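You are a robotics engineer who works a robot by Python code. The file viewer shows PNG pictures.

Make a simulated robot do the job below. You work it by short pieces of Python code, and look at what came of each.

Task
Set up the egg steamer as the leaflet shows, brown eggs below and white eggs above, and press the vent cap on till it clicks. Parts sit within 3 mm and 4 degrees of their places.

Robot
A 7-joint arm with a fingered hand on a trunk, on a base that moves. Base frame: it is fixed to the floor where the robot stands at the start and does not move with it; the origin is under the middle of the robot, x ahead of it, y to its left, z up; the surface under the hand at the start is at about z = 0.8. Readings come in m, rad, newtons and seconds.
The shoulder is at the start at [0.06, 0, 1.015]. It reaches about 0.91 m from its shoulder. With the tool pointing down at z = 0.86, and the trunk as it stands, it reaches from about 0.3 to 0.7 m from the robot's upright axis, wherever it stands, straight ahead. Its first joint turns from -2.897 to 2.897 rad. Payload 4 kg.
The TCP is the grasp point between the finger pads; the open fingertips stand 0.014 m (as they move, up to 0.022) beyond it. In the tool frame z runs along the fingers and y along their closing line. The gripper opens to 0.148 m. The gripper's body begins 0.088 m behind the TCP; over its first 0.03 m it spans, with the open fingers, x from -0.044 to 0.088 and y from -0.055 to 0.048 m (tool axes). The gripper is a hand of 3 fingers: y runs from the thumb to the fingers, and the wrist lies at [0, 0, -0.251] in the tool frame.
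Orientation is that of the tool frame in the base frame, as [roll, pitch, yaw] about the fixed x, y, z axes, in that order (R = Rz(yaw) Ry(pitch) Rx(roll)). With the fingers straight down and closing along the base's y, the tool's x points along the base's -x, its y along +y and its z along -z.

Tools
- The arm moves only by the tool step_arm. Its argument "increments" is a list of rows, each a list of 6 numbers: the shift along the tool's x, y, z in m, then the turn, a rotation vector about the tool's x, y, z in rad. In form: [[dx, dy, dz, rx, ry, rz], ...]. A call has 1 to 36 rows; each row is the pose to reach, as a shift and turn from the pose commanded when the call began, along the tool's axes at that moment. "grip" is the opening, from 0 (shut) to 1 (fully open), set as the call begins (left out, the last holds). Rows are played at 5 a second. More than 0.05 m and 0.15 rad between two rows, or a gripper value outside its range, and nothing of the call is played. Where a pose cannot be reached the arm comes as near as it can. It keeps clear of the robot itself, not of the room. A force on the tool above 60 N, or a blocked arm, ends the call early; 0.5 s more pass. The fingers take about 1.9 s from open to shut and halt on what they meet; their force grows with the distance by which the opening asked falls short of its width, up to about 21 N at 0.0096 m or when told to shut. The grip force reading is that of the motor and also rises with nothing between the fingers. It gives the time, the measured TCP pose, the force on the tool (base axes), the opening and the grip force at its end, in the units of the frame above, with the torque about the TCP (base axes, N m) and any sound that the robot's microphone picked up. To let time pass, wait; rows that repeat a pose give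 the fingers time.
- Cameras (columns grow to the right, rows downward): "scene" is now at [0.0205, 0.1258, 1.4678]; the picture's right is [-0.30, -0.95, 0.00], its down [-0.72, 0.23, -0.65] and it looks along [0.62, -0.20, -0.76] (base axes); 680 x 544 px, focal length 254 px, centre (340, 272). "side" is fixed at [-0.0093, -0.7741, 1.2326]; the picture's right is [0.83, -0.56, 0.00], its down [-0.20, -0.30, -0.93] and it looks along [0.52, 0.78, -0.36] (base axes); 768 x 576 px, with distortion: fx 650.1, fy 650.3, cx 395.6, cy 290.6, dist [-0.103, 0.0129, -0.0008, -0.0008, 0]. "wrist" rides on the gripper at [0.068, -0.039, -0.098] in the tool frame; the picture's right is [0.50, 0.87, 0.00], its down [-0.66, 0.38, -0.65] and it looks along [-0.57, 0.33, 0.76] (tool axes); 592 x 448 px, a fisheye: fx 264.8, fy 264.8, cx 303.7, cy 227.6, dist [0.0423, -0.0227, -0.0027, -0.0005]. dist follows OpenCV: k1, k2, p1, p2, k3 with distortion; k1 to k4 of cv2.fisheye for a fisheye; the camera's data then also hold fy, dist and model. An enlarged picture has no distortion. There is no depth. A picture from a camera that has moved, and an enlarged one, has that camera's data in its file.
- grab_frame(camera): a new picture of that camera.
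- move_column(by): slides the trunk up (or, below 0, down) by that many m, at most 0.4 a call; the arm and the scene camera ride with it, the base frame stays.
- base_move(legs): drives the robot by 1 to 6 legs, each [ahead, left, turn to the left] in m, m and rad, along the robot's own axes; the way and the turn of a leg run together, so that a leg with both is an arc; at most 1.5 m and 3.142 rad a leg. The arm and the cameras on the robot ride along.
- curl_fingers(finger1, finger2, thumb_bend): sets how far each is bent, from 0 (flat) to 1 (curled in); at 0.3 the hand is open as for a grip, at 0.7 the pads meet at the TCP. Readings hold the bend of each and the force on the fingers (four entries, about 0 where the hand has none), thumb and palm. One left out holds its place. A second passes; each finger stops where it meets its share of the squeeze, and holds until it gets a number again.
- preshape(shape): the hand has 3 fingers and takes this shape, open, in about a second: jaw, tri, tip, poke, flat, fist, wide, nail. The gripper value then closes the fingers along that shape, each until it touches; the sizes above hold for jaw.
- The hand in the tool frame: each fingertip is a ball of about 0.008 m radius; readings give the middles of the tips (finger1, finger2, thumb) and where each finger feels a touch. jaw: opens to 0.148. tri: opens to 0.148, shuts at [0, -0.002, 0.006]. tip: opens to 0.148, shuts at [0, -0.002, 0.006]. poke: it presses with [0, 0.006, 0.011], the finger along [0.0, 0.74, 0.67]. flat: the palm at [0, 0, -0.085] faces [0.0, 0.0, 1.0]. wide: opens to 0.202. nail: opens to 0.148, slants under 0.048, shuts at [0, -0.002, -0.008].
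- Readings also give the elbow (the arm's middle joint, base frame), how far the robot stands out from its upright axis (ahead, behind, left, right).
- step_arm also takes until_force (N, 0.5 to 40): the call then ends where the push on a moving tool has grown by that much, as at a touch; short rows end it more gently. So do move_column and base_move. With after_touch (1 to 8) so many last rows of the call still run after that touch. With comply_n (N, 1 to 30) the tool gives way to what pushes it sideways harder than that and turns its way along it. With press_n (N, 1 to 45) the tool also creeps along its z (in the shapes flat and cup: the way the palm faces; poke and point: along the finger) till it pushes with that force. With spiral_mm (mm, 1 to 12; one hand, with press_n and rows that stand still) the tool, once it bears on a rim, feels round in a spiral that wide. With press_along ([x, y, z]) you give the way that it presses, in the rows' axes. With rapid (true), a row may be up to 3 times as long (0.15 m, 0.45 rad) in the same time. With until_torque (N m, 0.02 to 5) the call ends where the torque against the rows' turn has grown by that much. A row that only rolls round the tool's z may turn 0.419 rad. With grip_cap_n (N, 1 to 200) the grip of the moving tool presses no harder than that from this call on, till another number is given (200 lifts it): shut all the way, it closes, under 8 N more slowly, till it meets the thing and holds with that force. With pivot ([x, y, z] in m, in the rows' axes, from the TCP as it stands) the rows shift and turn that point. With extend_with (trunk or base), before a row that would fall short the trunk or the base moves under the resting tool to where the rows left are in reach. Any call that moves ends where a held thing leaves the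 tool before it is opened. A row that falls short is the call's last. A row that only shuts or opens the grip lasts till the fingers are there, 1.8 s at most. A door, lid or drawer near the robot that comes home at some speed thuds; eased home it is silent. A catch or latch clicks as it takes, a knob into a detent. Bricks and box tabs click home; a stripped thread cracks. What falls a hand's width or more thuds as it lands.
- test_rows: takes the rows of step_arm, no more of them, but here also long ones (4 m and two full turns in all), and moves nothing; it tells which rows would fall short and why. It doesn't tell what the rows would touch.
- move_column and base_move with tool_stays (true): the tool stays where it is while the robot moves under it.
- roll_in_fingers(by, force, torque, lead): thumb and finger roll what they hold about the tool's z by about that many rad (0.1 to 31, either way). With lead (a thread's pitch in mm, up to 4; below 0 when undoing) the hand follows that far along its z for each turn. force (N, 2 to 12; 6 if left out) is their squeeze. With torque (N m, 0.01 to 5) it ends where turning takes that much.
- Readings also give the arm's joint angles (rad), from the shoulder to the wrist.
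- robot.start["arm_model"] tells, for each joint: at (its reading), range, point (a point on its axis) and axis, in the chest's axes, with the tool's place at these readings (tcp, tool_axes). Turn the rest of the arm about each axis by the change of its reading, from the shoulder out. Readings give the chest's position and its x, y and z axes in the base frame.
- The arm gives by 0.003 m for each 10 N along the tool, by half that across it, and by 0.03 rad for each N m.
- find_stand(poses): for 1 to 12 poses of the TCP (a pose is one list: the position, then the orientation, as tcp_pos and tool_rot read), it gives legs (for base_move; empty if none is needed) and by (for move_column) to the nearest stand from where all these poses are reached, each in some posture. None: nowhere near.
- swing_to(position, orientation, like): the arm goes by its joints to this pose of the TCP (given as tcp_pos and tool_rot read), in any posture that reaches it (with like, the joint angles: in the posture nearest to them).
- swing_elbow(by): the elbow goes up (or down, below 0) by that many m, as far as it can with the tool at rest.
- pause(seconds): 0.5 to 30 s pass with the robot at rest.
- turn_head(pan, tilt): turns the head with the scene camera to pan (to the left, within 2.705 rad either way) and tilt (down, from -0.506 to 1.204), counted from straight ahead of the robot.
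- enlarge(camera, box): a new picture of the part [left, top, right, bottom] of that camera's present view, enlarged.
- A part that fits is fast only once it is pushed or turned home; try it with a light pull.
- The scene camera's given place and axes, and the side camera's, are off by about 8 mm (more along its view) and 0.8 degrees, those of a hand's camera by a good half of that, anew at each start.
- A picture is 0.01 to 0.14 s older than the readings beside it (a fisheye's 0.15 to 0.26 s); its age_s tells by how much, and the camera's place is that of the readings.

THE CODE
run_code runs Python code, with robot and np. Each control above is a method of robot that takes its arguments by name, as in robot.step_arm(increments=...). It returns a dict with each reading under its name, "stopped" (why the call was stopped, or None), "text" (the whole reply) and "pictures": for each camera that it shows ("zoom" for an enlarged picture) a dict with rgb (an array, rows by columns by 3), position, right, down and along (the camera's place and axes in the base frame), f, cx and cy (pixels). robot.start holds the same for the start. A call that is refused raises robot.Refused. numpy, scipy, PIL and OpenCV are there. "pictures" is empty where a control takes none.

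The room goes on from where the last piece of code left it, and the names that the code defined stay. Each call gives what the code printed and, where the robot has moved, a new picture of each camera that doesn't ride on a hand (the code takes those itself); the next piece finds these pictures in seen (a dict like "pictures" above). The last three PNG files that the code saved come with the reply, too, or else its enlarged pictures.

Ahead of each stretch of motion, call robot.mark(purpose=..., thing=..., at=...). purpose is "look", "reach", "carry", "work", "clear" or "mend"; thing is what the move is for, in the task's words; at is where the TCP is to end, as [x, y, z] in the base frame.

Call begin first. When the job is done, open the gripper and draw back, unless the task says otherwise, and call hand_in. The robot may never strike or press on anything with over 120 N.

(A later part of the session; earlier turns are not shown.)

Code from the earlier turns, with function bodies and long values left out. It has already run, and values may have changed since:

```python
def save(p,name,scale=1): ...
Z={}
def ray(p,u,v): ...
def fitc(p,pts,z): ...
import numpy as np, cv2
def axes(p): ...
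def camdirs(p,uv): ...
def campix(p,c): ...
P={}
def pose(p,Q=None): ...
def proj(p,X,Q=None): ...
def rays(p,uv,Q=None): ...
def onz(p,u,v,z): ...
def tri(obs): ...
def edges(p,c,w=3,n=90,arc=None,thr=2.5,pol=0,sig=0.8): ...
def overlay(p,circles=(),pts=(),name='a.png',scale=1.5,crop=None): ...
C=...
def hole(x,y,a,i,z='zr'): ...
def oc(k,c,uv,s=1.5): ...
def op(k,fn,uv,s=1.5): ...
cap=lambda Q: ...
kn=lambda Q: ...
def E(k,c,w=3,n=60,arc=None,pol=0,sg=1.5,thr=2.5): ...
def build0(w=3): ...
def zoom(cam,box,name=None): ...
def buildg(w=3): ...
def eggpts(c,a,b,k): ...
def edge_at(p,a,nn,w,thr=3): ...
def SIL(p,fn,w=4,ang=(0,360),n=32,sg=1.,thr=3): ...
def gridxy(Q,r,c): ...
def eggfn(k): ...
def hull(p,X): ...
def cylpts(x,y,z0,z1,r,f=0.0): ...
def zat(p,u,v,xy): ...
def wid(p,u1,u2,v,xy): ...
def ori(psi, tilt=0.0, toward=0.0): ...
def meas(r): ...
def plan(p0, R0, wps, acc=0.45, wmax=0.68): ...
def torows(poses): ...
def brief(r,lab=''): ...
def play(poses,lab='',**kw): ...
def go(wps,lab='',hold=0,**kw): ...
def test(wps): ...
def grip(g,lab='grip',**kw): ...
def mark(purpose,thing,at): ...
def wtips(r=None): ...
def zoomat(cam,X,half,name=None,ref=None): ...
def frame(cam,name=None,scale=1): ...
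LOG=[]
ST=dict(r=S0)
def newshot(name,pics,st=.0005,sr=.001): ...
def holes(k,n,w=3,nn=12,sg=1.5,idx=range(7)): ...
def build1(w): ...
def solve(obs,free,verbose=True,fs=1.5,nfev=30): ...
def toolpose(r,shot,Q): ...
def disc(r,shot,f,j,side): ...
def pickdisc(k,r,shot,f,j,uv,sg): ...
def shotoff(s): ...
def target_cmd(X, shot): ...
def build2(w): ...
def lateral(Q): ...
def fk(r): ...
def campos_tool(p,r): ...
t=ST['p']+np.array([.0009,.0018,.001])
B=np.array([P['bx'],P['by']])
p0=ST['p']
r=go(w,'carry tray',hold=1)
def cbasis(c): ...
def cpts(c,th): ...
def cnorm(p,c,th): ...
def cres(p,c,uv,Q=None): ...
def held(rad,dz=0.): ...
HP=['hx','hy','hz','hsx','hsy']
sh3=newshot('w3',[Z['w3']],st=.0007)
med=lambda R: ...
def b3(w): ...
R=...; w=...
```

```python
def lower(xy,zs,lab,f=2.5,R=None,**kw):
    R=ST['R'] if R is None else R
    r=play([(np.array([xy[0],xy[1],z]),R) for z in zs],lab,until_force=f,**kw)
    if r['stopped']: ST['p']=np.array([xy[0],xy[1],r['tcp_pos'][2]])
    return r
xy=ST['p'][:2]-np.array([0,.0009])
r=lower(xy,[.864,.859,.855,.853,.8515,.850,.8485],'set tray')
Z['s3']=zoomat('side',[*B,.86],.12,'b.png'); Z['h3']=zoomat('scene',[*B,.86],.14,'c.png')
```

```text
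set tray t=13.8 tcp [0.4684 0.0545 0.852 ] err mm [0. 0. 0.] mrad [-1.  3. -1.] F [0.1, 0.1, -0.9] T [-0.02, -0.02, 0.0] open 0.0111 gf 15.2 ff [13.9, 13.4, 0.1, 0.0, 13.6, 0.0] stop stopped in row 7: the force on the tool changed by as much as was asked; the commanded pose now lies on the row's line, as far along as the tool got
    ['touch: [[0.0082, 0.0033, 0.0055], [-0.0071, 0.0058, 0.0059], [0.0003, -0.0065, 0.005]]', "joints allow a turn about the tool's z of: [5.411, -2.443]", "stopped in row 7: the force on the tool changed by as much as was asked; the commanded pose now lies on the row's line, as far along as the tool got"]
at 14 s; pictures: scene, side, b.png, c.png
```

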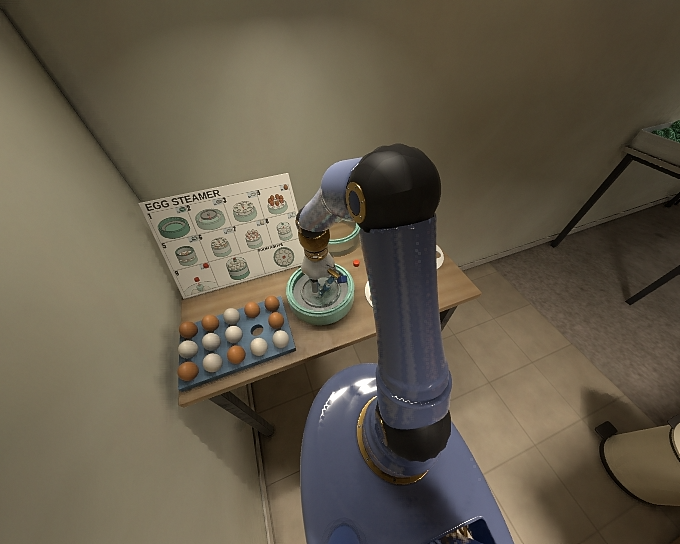

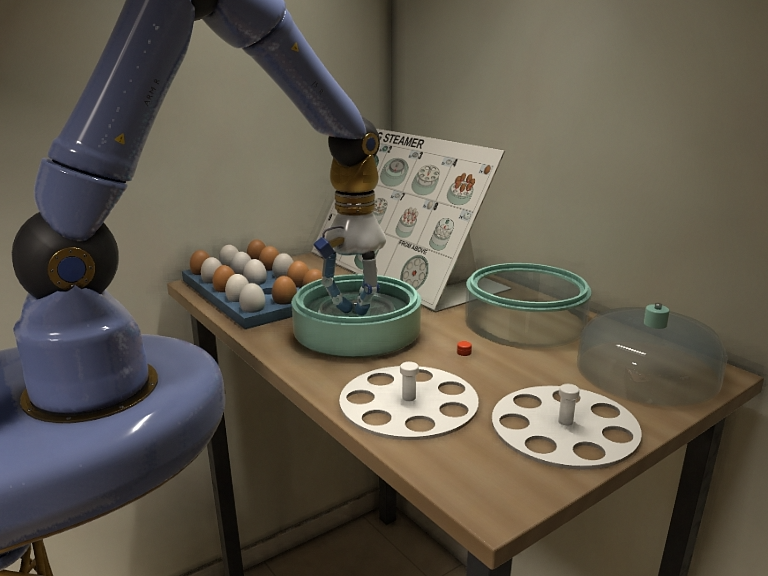

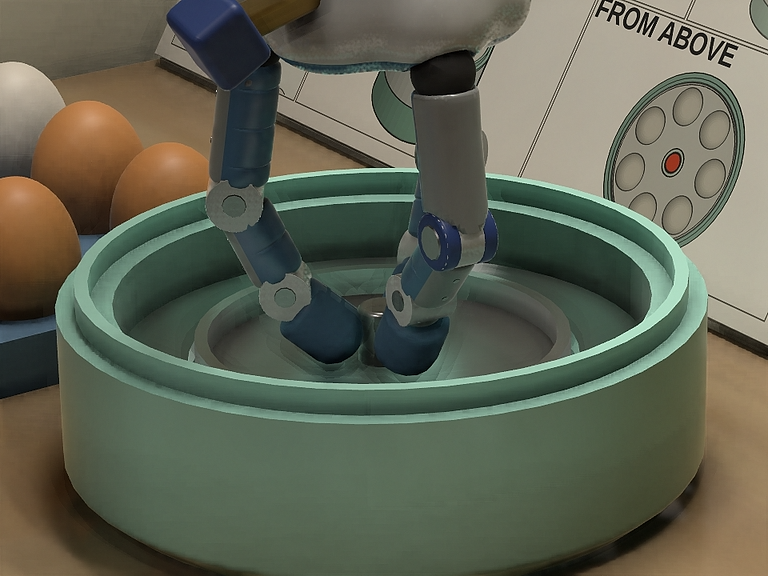

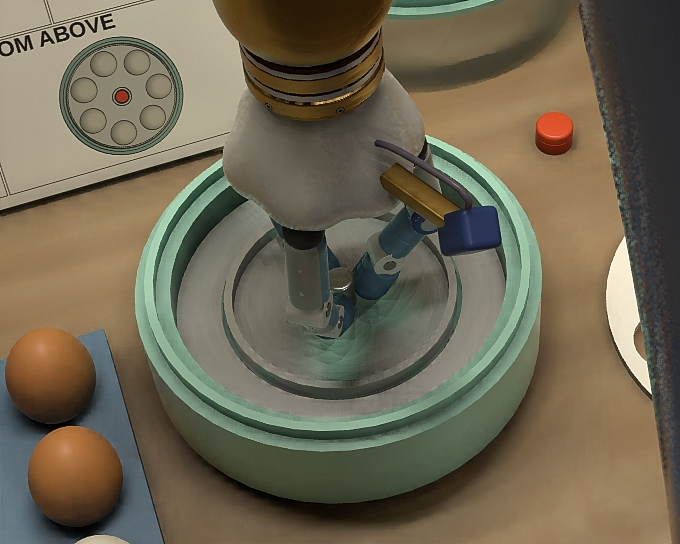

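```python
def release(g,lab='release',n=2,dz=0.):
    return play([(ST['p']+np.array([0,0,dz]),ST['R'])]*n,lab,grip=g)
p0=ST['p'].copy(); A=np.array([P['ax'],P['ay']])
mark('clear','water tray',[p0[0],p0[1],.91])
release(.30,n=2,dz=.0005)
mark('reach','lower egg rack',[*A,.838])
w=[([p0[0],p0[1],.915],ori(0),.15,.025),([*A,.915],ori(0),.22,.035),([*A,.838],ori(0),.09,0)]
r=go(w,'to rack',hold=1)
print(r['fingertips'])
Z['w4']=frame('wrist','a.png',1.5); Z['s4']=zoomat('side',[*A,.85],.11,'b.png'); Z['h4']=zoomat('scene',[*B,.86],.14,'c.png')
P.update(hx=B[0],hy=B[1],hz=.8461,hsx=0.,hsy=0.); Z['s4b']=zoomat('side',[*B,.86],.12)
for w in(4,3): R=solve([E('h4','Hto',w),E('s4b','Hto',w,arc=[(100,260)])],HP,fs=.7)
print(med(R),'offset mm',(P['hx']-P['bx'])*1000,(P['hy']-P['by'])*1000)
```

```text
release t=15.4 tcp [0.4685 0.0545 0.8524] err mm [ 0.9  1.7 -0.1] mrad [ 1.  3. -1.] F [-0.5, 0.1, -0.1] T [-0.01, -0.01, -0.01] open 0.0461 gf 0.1 ff [0.0, 0.1, 0.0, 0.0, 0.1, 0.1] stop None
    ["joints allow a turn about the tool's z of: [5.411, -2.443]"]
to rack t=18.4 tcp [ 0.4144 -0.1678  0.8396] err mm [-0.7  0.2  1.6] mrad [ 1.  3. -1.] F [0.2, 0.2, -0.2] T [0.01, -0.01, 0.0] open 0.0458 gf 0.0 ff [0.1, 0.1, 0.0, 0.0, 0.1, 0.0] stop None
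    ["joints allow a turn about the tool's z of: [5.934, -1.92]"]
[[0.0267, 0.0148, 0.0055], [-0.0251, 0.0156, 0.005], [0.0002, -0.0293, 0.0064]]
hx=0.4674(0.2)  hy=0.0539(0.1)  hz=0.8458(0.3)  hsx=0.0000(3.5)  hsy=0.0002(5.7)
hx=0.4674(0.2)  hy=0.0539(0.1)  hz=0.8459(0.3)  hsx=0.0004(3.5)  hsy=-0.0001(5.6)
[0.07, 0.1] offset mm -0.2330205354646453 0.19580354382729703
at 18 s; pictures: scene, side, a.png, b.png, c.png
```

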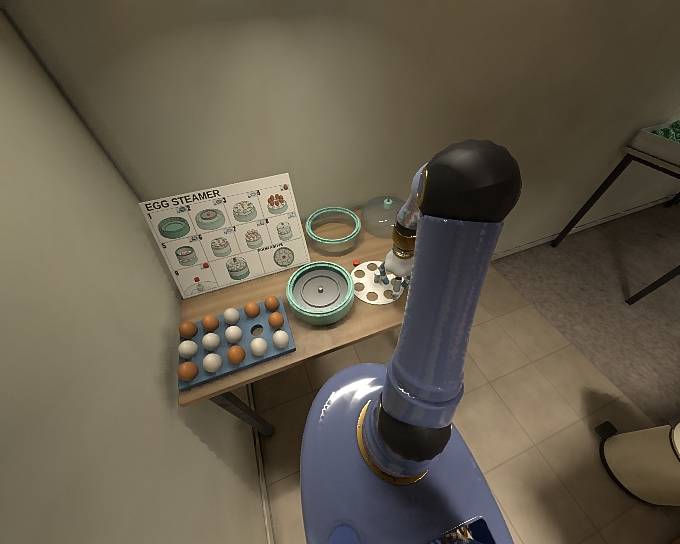

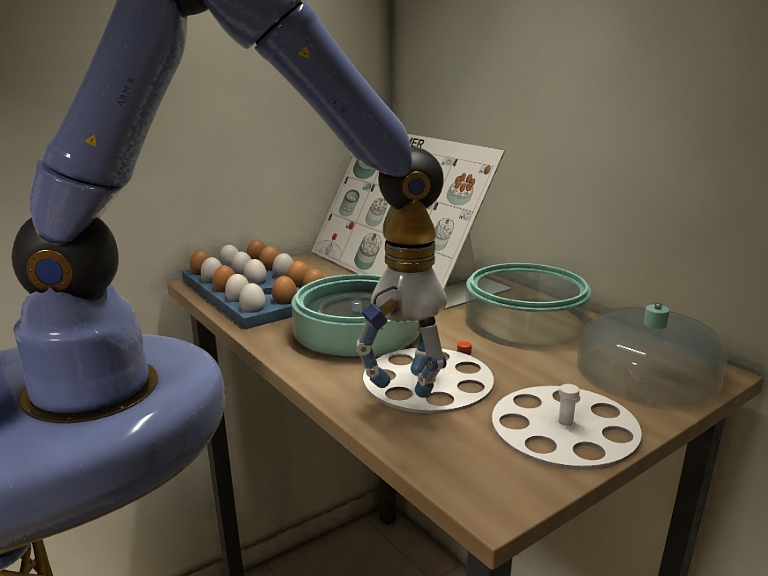

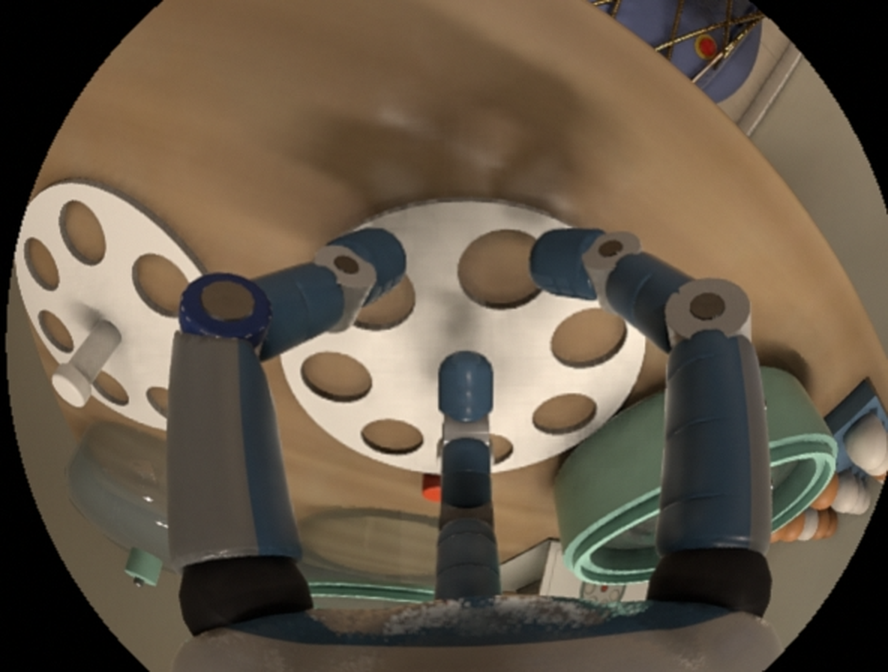

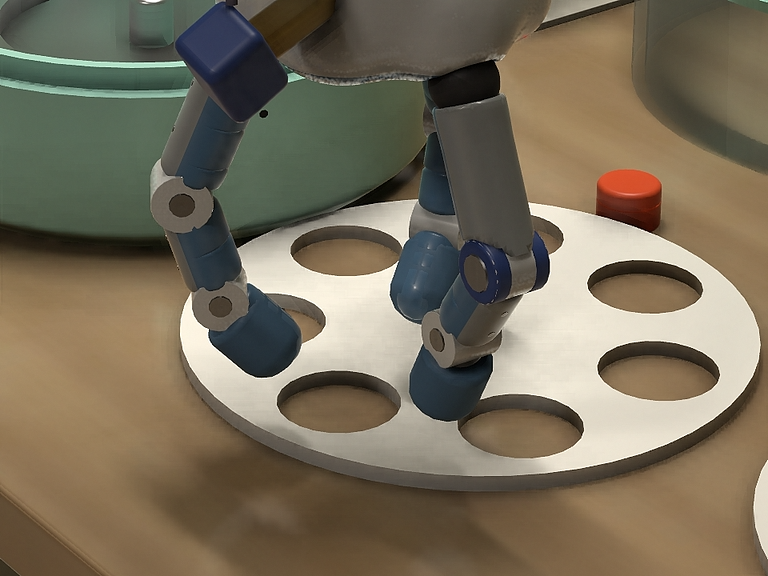

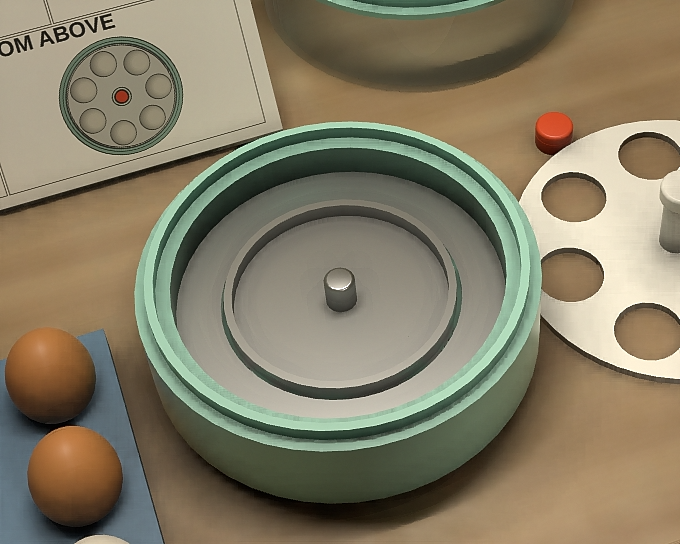

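```python
ps=plan(p0+[0,0,.0005],ori(0),w if isinstance(w,list) else [([p0[0],p0[1],.915],ori(0),.15,.025),([*A,.915],ori(0),.22,.035),([*A,.838],ori(0),.09,0)])
for q,_ in ps: print(q)
print(ST['r']['text'])
Z['h4r']=zoom('scene',[335,235,435,315],'a.png')
Z['w4z']=zoom('wrist',[170,110,450,340],'b.png')
print(onz(Z['s4'],520,426,.806),onz(Z['s4'],338,402,.806),onz(Z['s4'],658,370,.806),onz(Z['s4'],644,287,.806),onz(Z['s4'],346,251,.806))
print(fitc(Z['s4'],[(180,326),(470,474),(760,340),(400,199),(300,445)],.806))
```

```text
[0.4676 0.0528 0.861 ]
[0.4676 0.0528 0.8858]
[0.4653 0.043  0.9117]
[0.4564 0.0054 0.915 ]
[ 0.4465 -0.0362  0.915 ]
[ 0.4366 -0.0777  0.915 ]
[ 0.4267 -0.1193  0.915 ]
[ 0.419  -0.1517  0.9117]
[ 0.4159 -0.1647  0.8985]
[ 0.4151 -0.168   0.8814]
[ 0.4151 -0.168   0.864 ]
[ 0.4151 -0.168   0.8465]
[ 0.4151 -0.168   0.838 ]
t: 18.4
tcp_pos: [0.4144, -0.1678, 0.8396]
tool_rot: [3.141, -0.003, 3.141]
wrist_force: [0.2, 0.2, -0.2]
wrist_torque: [0.01, -0.01, 0.0]
opening: 0.0458
grasp_force: 0.0
shape: jaw
bend: [0.58, 0.58, 0.57]
finger forces: [0.1, 0.1, 0.0, 0.0, 0.1, 0.0]
fingertips: [[0.0267, 0.0148, 0.0055], [-0.0251, 0.0156, 0.005], [0.0002, -0.0293, 0.0064]]
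joint angles: [0.466, 0.375, 0.028, 2.072, -0.014, 0.696, -2.002]
elbow: [0.2003, -0.071, 1.316]
joints allow a turn about the tool's z of: [5.934, -1.92]
trunk travel left (down, up): [-0.45, 0.14]
robot x, y, heading: [-0.0007, 0.0022, -0.001]
stands out: [0.478, 0.285, 0.318, 0.261]
chest position: [0.0006, -0.0002, 1.0152]
chest axes: [[1.0, 0.0, 0.0], [0.0, 1.0, 0.0], [0.0, 0.0, 1.0]]
head pan, tilt: [-0.305, 0.864]
[ 0.4467 -0.1924  0.806 ] [ 0.4101 -0.1519  0.806 ] [ 0.5015 -0.1888  0.806 ] [ 0.5324 -0.1447  0.806 ] [ 0.4669 -0.0716  0.806 ]
(array([ 0.4714, -0.1332]), np.float64(0.0899), array([-0.2, -0.3,  0. ,  0.1,  0.4]))
at 18 s; pictures: a.png, b.png
```

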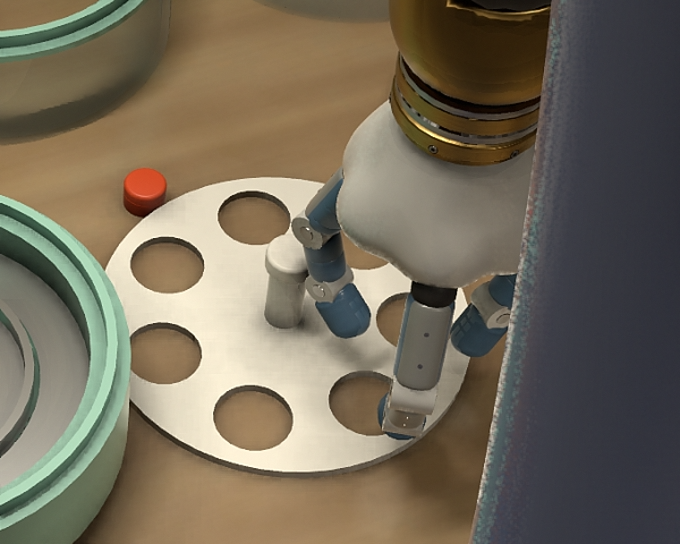

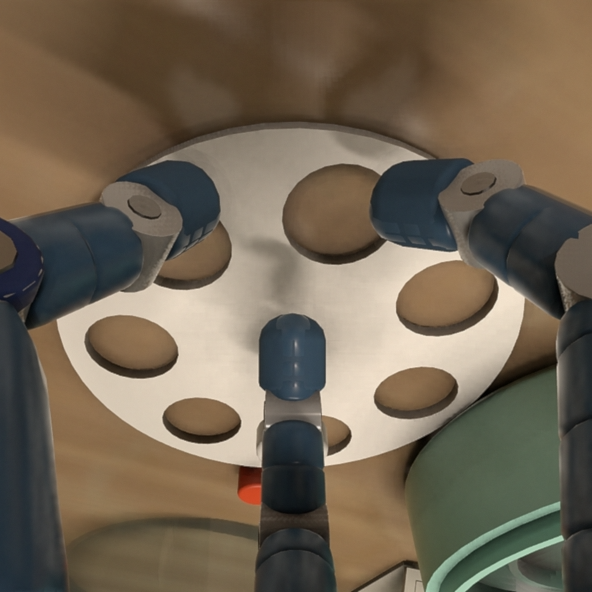

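```python
def heldhole(i):
    def f(Q):
        c=(Q['hx'],Q['hy'],Q['hz'],Q['rh'],Q['hsx'],Q['hsy']); Bs=cbasis(c); a=Q['ha']+i*2*np.pi/7
        x=np.array(c[:3])+Q['Rh']*(np.cos(a)*Bs[0]+np.sin(a)*Bs[1]); return (*x,Q['rh'],Q['hsx'],Q['hsy'])
    return f
C['Hr']=held('Rr')
for i in range(7): C['h9%d'%i]=heldhole(i)
P.update(hx=.4714,hy=-.1332,hz=.806,hsx=0.,hsy=0.,ha=np.arctan2(-.0716+.1332,.4669-.4714))
def rackobs(keys,w): 
    L=[]
    for k in keys: L+=[E(k,'Hr',w)]+holes(k,9,w)
    return L
for w_ in(6,3,2): R=solve(rackobs(['s4','h4r','w4z'],w_),HP+['ha'],w_==2,fs=.7)
print(med(R),np.degrees(P['ha']))
overlay(Z['h4r'],[C[c](P) for c in ['Hr','lipo','sho']+['h9%d'%i for i in range(7)]]+[(P['kx'],P['ky'],P['zk'],.0108)],name='a.png')
overlay(Z['s4'],[C[c](P) for c in ['Hr']+['h9%d'%i for i in range(7)]]+[(P['kx'],P['ky'],P['zk'],.0108)],name='b.png')
zoom('side',[350,325,480,422],'c.png')
```

```text
hx=0.4710(0.1)  hy=-0.1341(0.1)  hz=0.8059(0.1)  hsx=-0.0009(1.0)  hsy=-0.0006(1.1)  ha=1.6288(1.4)
[0.21, 0.37, 0.34, 0.1, 0.05, 0.2, 0.27, 0.85, 0.23, 0.16, 0.1, 0.15, 0.14, 0.22, 0.18, 0.18, 0.88, 1.36, 1.41, 1.6, 1.36, 1.16, 1.04, 0.92] 93.32443343949787
at 18 s; pictures: a.png, b.png, c.png
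```

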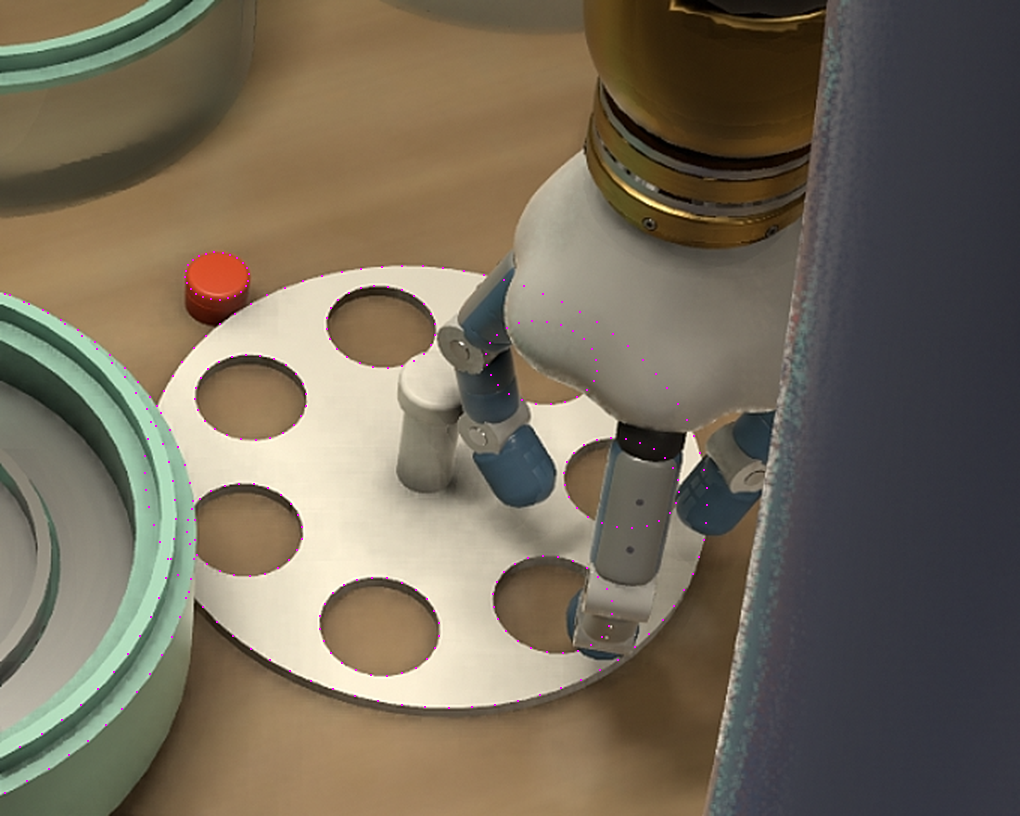

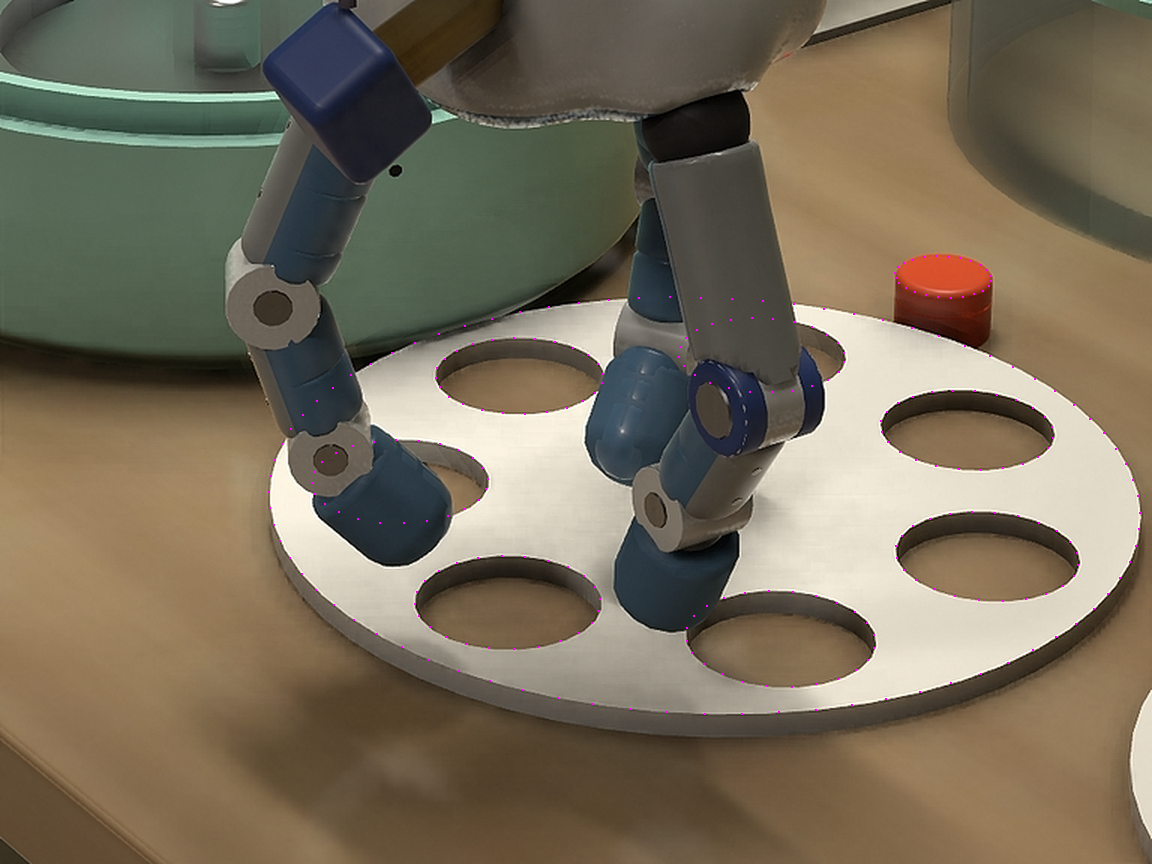

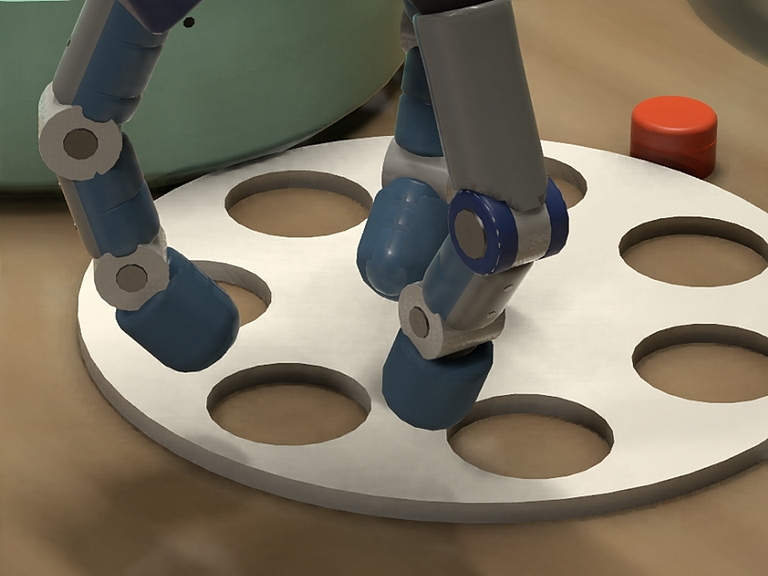

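```python
A=np.array([P['hx'],P['hy']]); p0=ST['p'].copy()
mark('mend','lower egg rack',[*A,.838])
w=[([p0[0]-.002,p0[1]-.001,.885],ori(0),.08,.015),([*A,.885],ori(0),.12,.01),([*A,.872],ori(0),.06,0)]
r=go(w,'over rack',hold=1)
Z['w5']=frame('wrist','a.png',1.5); Z['s5']=zoomat('side',[*A,.84],.11,'b.png'); Z['w5z']=zoom('wrist',[170,30,450,310])
for w_ in(3,2): R=solve(rackobs(['s5'],w_),['hx','hy','ha'],w_==2,fs=.7)
print(med(R))
sh=newshot('w5',[Z['w5'],Z['w5z']],st=.002)
for w_ in(4,2): R=solve(rackobs(['w5z'],w_)+[E('w5','lipo',2),E('w5','r2',2)],sh,w_==2,fs=.7)
print(med(R))
```

```text
over rack t=20.3 tcp [ 0.4713 -0.131   0.8718] err mm [ 0.3  3.1 -0.2] mrad [ 1.  5. -1.] F [0.2, -0.1, -0.1] T [-0.01, 0.0, 0.01] open 0.0457 gf 0.1 ff [0.0, 0.0, 0.0, 0.1, 0.1, 0.0] stop None
    ["joints allow a turn about the tool's z of: [5.76, -1.92]"]
hx=0.4711(0.1)  hy=-0.1339(0.1)  ha=1.6289(1.6)
[0.12, 0.11, 0.14, 0.2, 0.15, 0.15, 0.17, 0.27]
w5_0=-0.0007(0.2)  w5_1=0.0015(0.2)  w5_2=0.0039(0.2)  w5_3=0.0000(0.8)  w5_4=0.0004(0.9)  w5_5=-0.0012(0.8)
[0.24, 0.24, 0.25, 0.35, 0.07, 0.08, 0.14, 0.18, 0.6, 0.27]
at 20 s; pictures: scene, side, a.png, b.png
```

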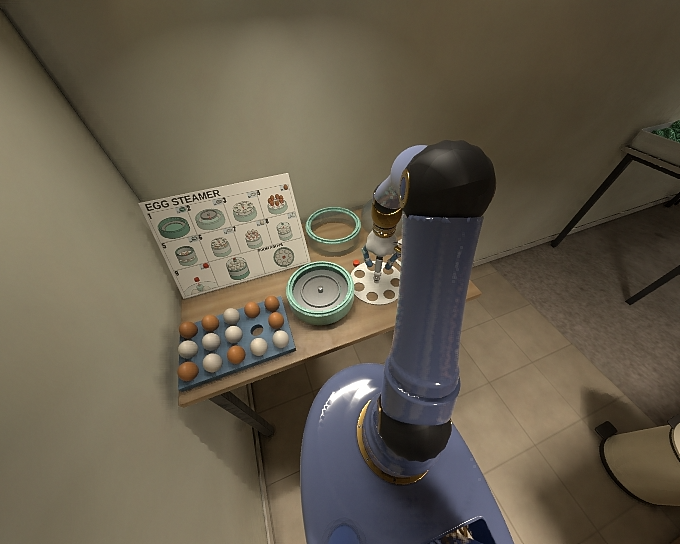

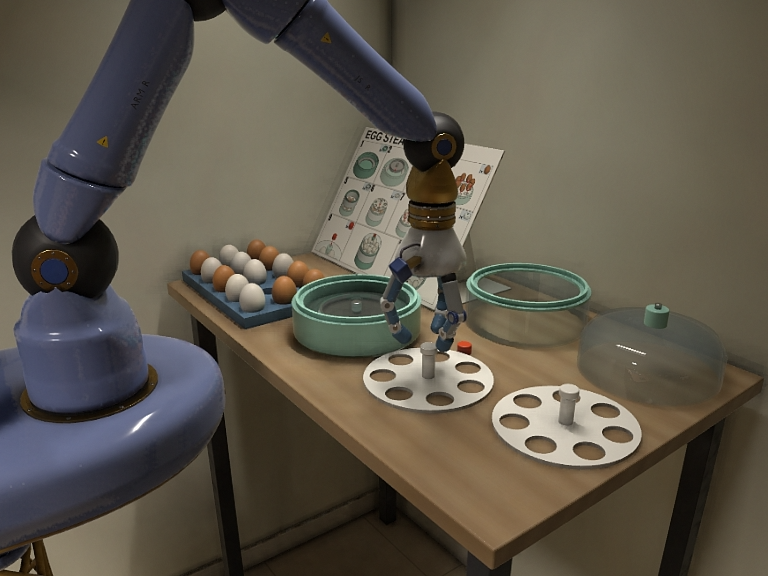

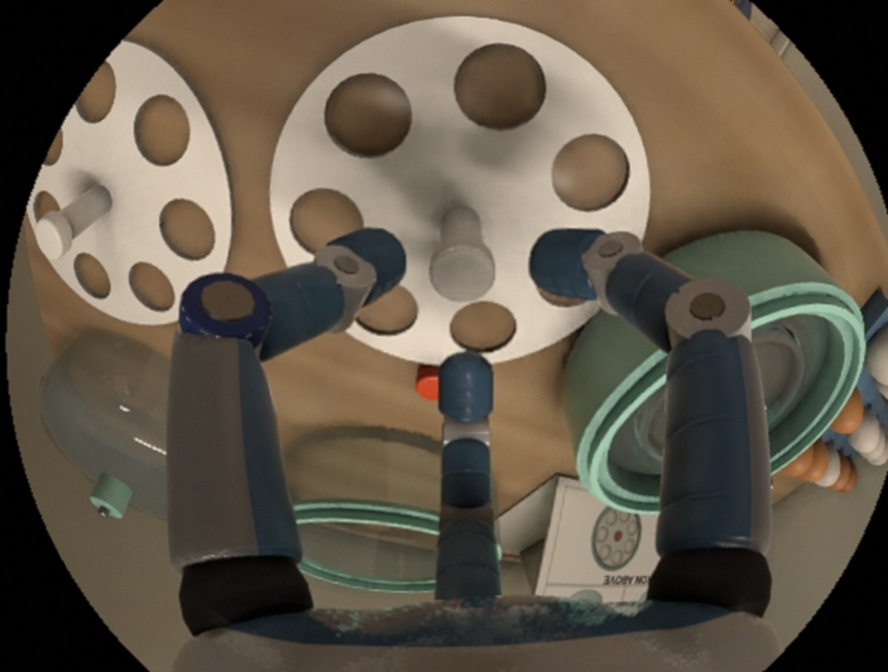

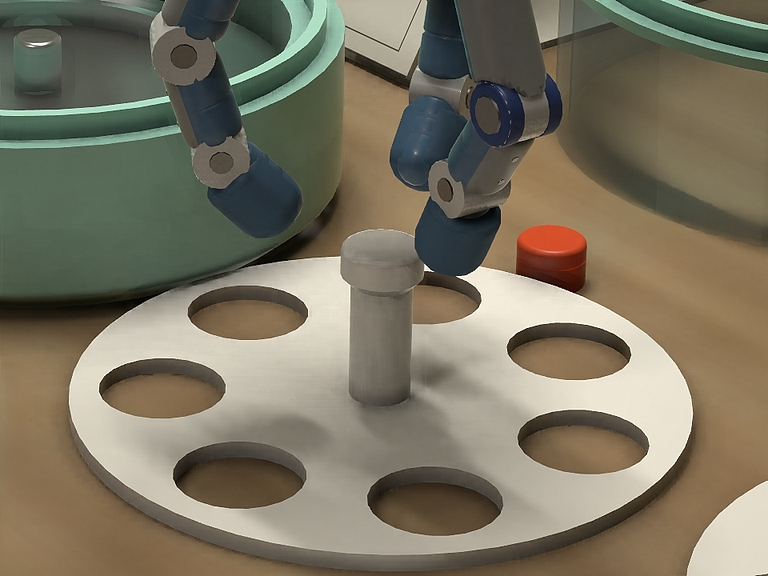

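```python
x=robot.test_rows(increments=[[0,0,0,0,0,0]]); print(x)
print(wtips(), ST['p']+np.array(ST['r']['fingertips'])@ST['R'].T)
for lab,r in LOG: print(lab,r['t'],r['tcp_pos'],fk(r),r['joint angles'])
print(frame('wrist')['position'],Z['w5']['position'],frame('wrist')['age_s'])
```

```text
{'stopped': None, 'text': 'every row is in reach\nfingertips at the last pose, as now bent (base frame): [[0.445, -0.119, 0.867], [0.497, -0.119, 0.866], [0.471, -0.164, 0.866]]', 'every row is in reach': '', 'fingertips at the last pose, as now bent (base frame)': [[0.445, -0.119, 0.867], [0.497, -0.119, 0.866], [0.471, -0.164, 0.866]], 'pictures': {}}
[[ 0.4446 -0.1162  0.8664]
 [ 0.4964 -0.1154  0.8667]
 [ 0.4711 -0.1603  0.8654]] [[ 0.4443 -0.1193  0.8665]
 [ 0.4961 -0.1185  0.867 ]
 [ 0.4708 -0.1634  0.8656]]
to tray 3.4 [0.3859, -0.3632, 0.8642] [ 0.3867 -0.3638  0.8643] [0.684, 0.567, -0.208, 1.662, 0.134, 0.929, -1.731]
down 6.2 [0.3872, -0.3659, 0.8192] [ 0.3877 -0.3664  0.8192] [0.702, 0.646, -0.188, 1.684, 0.15, 0.826, -1.745]
grip tray 7.5 [0.3891, -0.3649, 0.8208] [ 0.3878 -0.3654  0.8212] [0.698, 0.641, -0.19, 1.686, 0.148, 0.829, -1.74]
carry tray 11.9 [0.4676, 0.0542, 0.8683] [0.4687 0.0541 0.869 ] [0.026, 0.367, 0.187, 1.974, -0.091, 0.81, -1.36]
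set tray 13.8 [0.4684, 0.0545, 0.852] [0.4681 0.0535 0.8528] [0.024, 0.396, 0.183, 1.991, -0.099, 0.764, -1.354]
release 15.4 [0.4685, 0.0545, 0.8524] [0.468  0.0535 0.8531] [0.024, 0.396, 0.183, 1.99, -0.099, 0.766, -1.354]
to rack 18.4 [0.4144, -0.1678, 0.8396] [ 0.4151 -0.1676  0.8395] [0.466, 0.375, 0.028, 2.072, -0.014, 0.696, -2.002]
over rack 20.3 [0.4713, -0.131, 0.8718] [ 0.4724 -0.1328  0.8727] [0.361, 0.407, 0.061, 1.888, -0.033, 0.85, -1.855]
[ 0.4049 -0.1739  0.9708] [ 0.4049 -0.1739  0.9708] 0.209
at 20 s; pictures: scene, side
```

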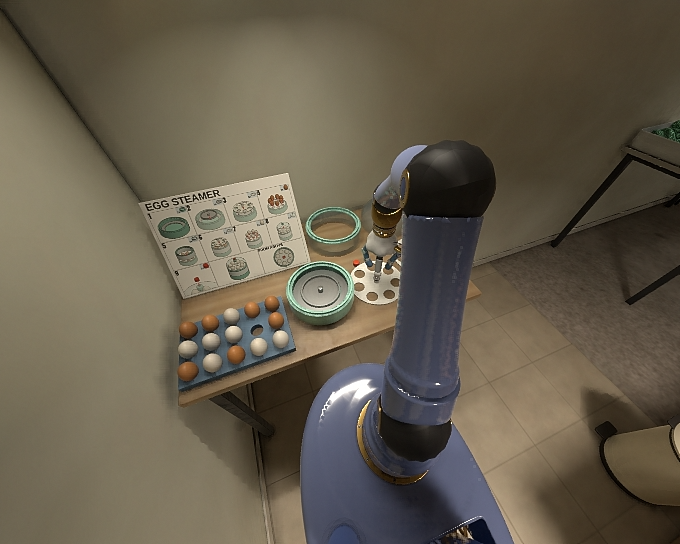

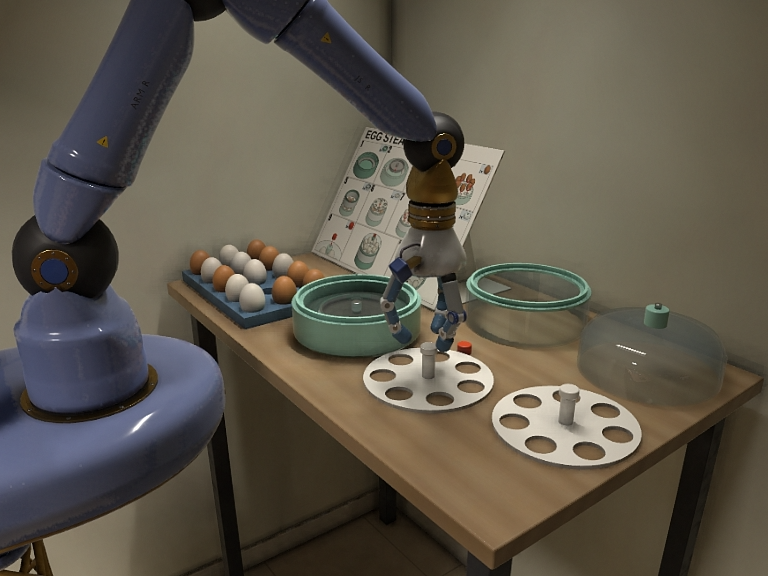

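```python
mark('reach','lower egg rack',[*A,.838])
t=np.array([.4711,-.1345,.838])
r=go([(t,ori(0),.08,0)],'down')
r=play([(t,ori(0))]*3,'grip rack',grip=0.,grip_cap_n=15)
print(r['fingertips'],fk(r))
Z['w5']=frame('wrist','a.png',1.5); Z['s5']=zoomat('side',[*A,.84],.11,'b.png')
for w_ in(3,2): R=solve(rackobs(['s5'],w_),['hx','hy','ha'],w_==2,fs=.7)
```

```text
down t=21.5 tcp [ 0.4721 -0.1332  0.8381] err mm [1.  1.3 0.1] mrad [ 1.  5. -1.] F [-0.1, 0.7, -0.4] T [0.01, 0.01, -0.02] open 0.0457 gf 0.0 ff [0.0, 0.0, 0.0, 0.0, 0.1, 0.1] stop None
    ["joints allow a turn about the tool's z of: [5.76, -1.92]"]
grip rack t=23.8 tcp [ 0.472  -0.1332  0.8382] err mm [0.9 1.3 0.2] mrad [ 1.  3. -1.] F [0.1, 0.2, -0.2] T [0.0, -0.03, -0.03] open 0.0112 gf 10.6 ff [7.1, 8.0, 0.0, 0.0, 7.3, 0.0] stop None
    ['mean force: [0.06, -0.02, -0.05]', 'touch: [[0.008, 0.0036, 0.005], [-0.0076, 0.004, 0.0046], [0.0004, -0.0101, 0.0055]]', "joints allow a turn about the tool's z of: [5.76, -1.92]"]
[[0.0101, 0.0053, 0.0045], [-0.0102, 0.0057, 0.0048], [0.0, -0.0126, 0.0054]] [ 0.4709 -0.1347  0.8381]
hx=0.4704(0.1)  hy=-0.1340(0.1)  ha=1.6466(1.7)
at 24 s; pictures: scene, side, a.png, b.png
```

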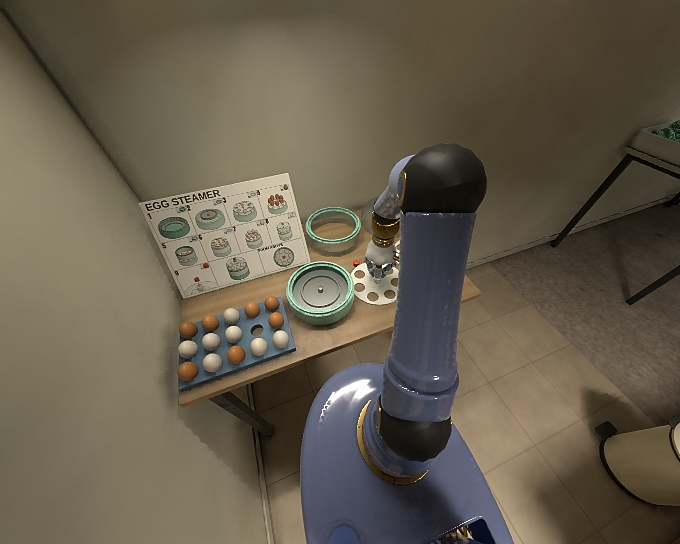

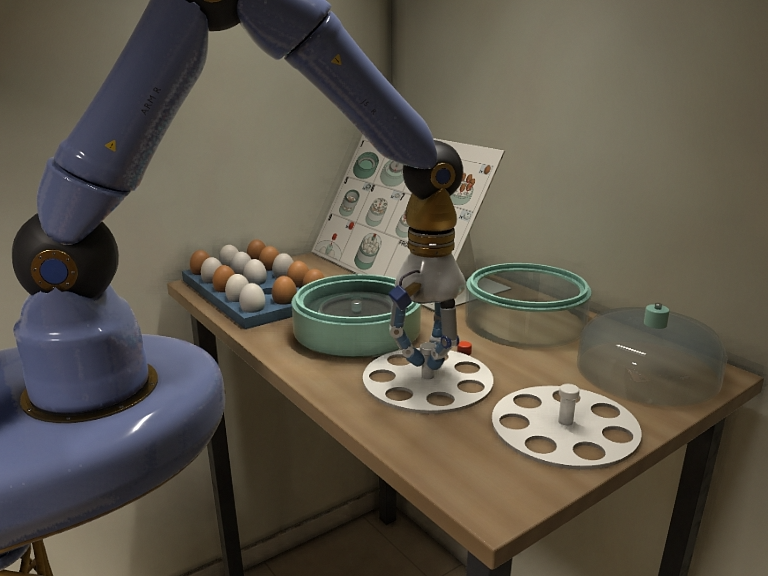

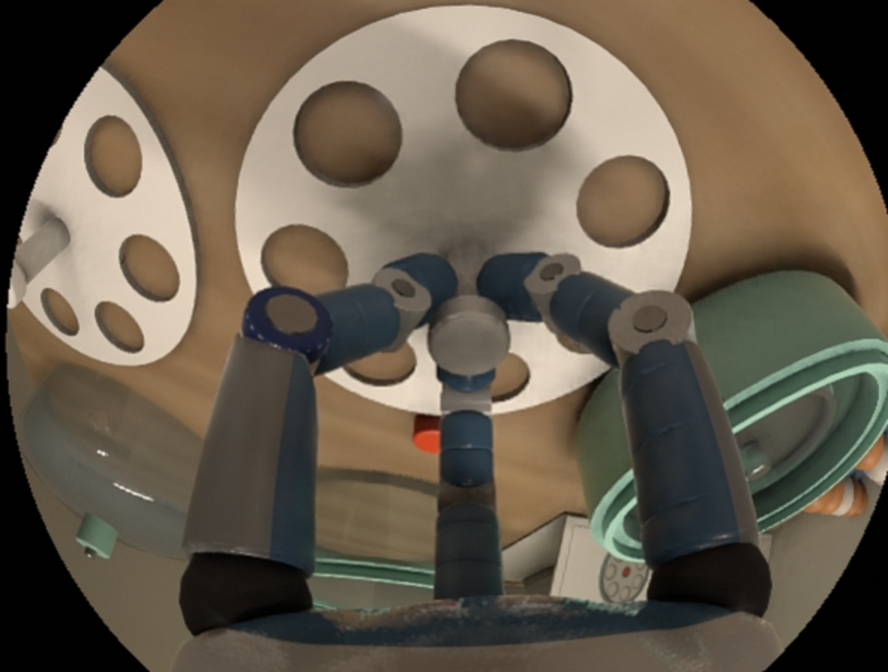

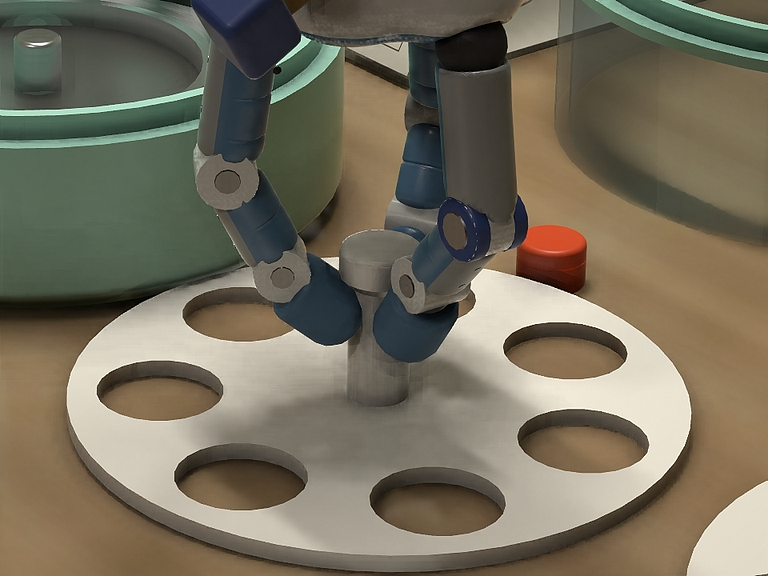

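```python
p0=ST['p'].copy(); off=np.array([P['hx'],P['hy']])-p0[:2]; tb=B-off
mark('carry','lower egg rack',[*tb,.896])
q=p0+[-.003,-.011,.0006]
w=[(q,ori(0),.025,.002),([q[0],q[1],.935],ori(0),.13,.02),([*tb,.935],ori(-1),.2,.018),([*tb,.909],ori(-1),.06,0)]
r=go(w,'carry rack',hold=2); print(fk(r),r['fingertips'])
def look_rack(zguess,names=('a.png','b.png')):
    Z['s6']=zoomat('side',[*B,zguess],.12); Z['h6']=zoomat('scene',[*B,zguess],.14); Z['w6']=frame('wrist')
    P.update(hx=B[0],hy=B[1],hz=zguess,hsx=0.,hsy=0.,ha=1.63)
    for w_ in(8,5,3,2): R=solve(rackobs(['s6','h6'],w_),HP+['ha'],w_==2,fs=.7)
    print(med(R),'offset mm',(P['hx']-P['bx'])*1000,(P['hy']-P['by'])*1000)
    cs=[C[c](P) for c in ['Hr','lipo','sho']+['h9%d'%i for i in range(7)]]
    overlay(Z['s6'],cs,name=names[0]); overlay(Z['h6'],cs,name=names[1]); overlay(Z['w6'],cs,name='c.png',scale=2)
look_rack(.877)
```

```text
carry rack t=27.3 tcp [0.4665 0.0519 0.9096] err mm [-1.8 -1.3  0.6] mrad [ 1. -4. -1.] F [0.0, -0.2, -1.6] T [-0.02, 0.0, 0.0] open 0.011 gf 14.7 ff [10.8, 12.7, 0.0, 0.0, 10.8, 0.0] stop None
    ['mean force: [0.08, 0.16, -1.01]', 'touch: [[0.0069, 0.0039, 0.0058], [-0.008, 0.0036, 0.0045], [0.0, -0.0092, 0.0046]]', "joints allow a turn about the tool's z of: [5.411, -1.745]"]
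[0.4682 0.0516 0.9097] [[0.0094, 0.0049, 0.004], [-0.0102, 0.0053, 0.0053], [0.0004, -0.0112, 0.0044]]
hx=0.4676(0.1)  hy=0.0516(0.1)  hz=0.8773(0.1)  hsx=0.0065(0.9)  hsy=-0.0066(0.9)  ha=1.5975(1.6)
[0.09, 0.09, 0.12, 0.12, 0.13, 0.11, 0.09, 0.09, 0.07, 0.08, 0.14, 0.13, 0.1, 0.08, 0.13, 0.07] offset mm -0.032795521773432146 -2.1903982539783833
at 27 s; pictures: scene, side, a.png, b.png, c.png
```

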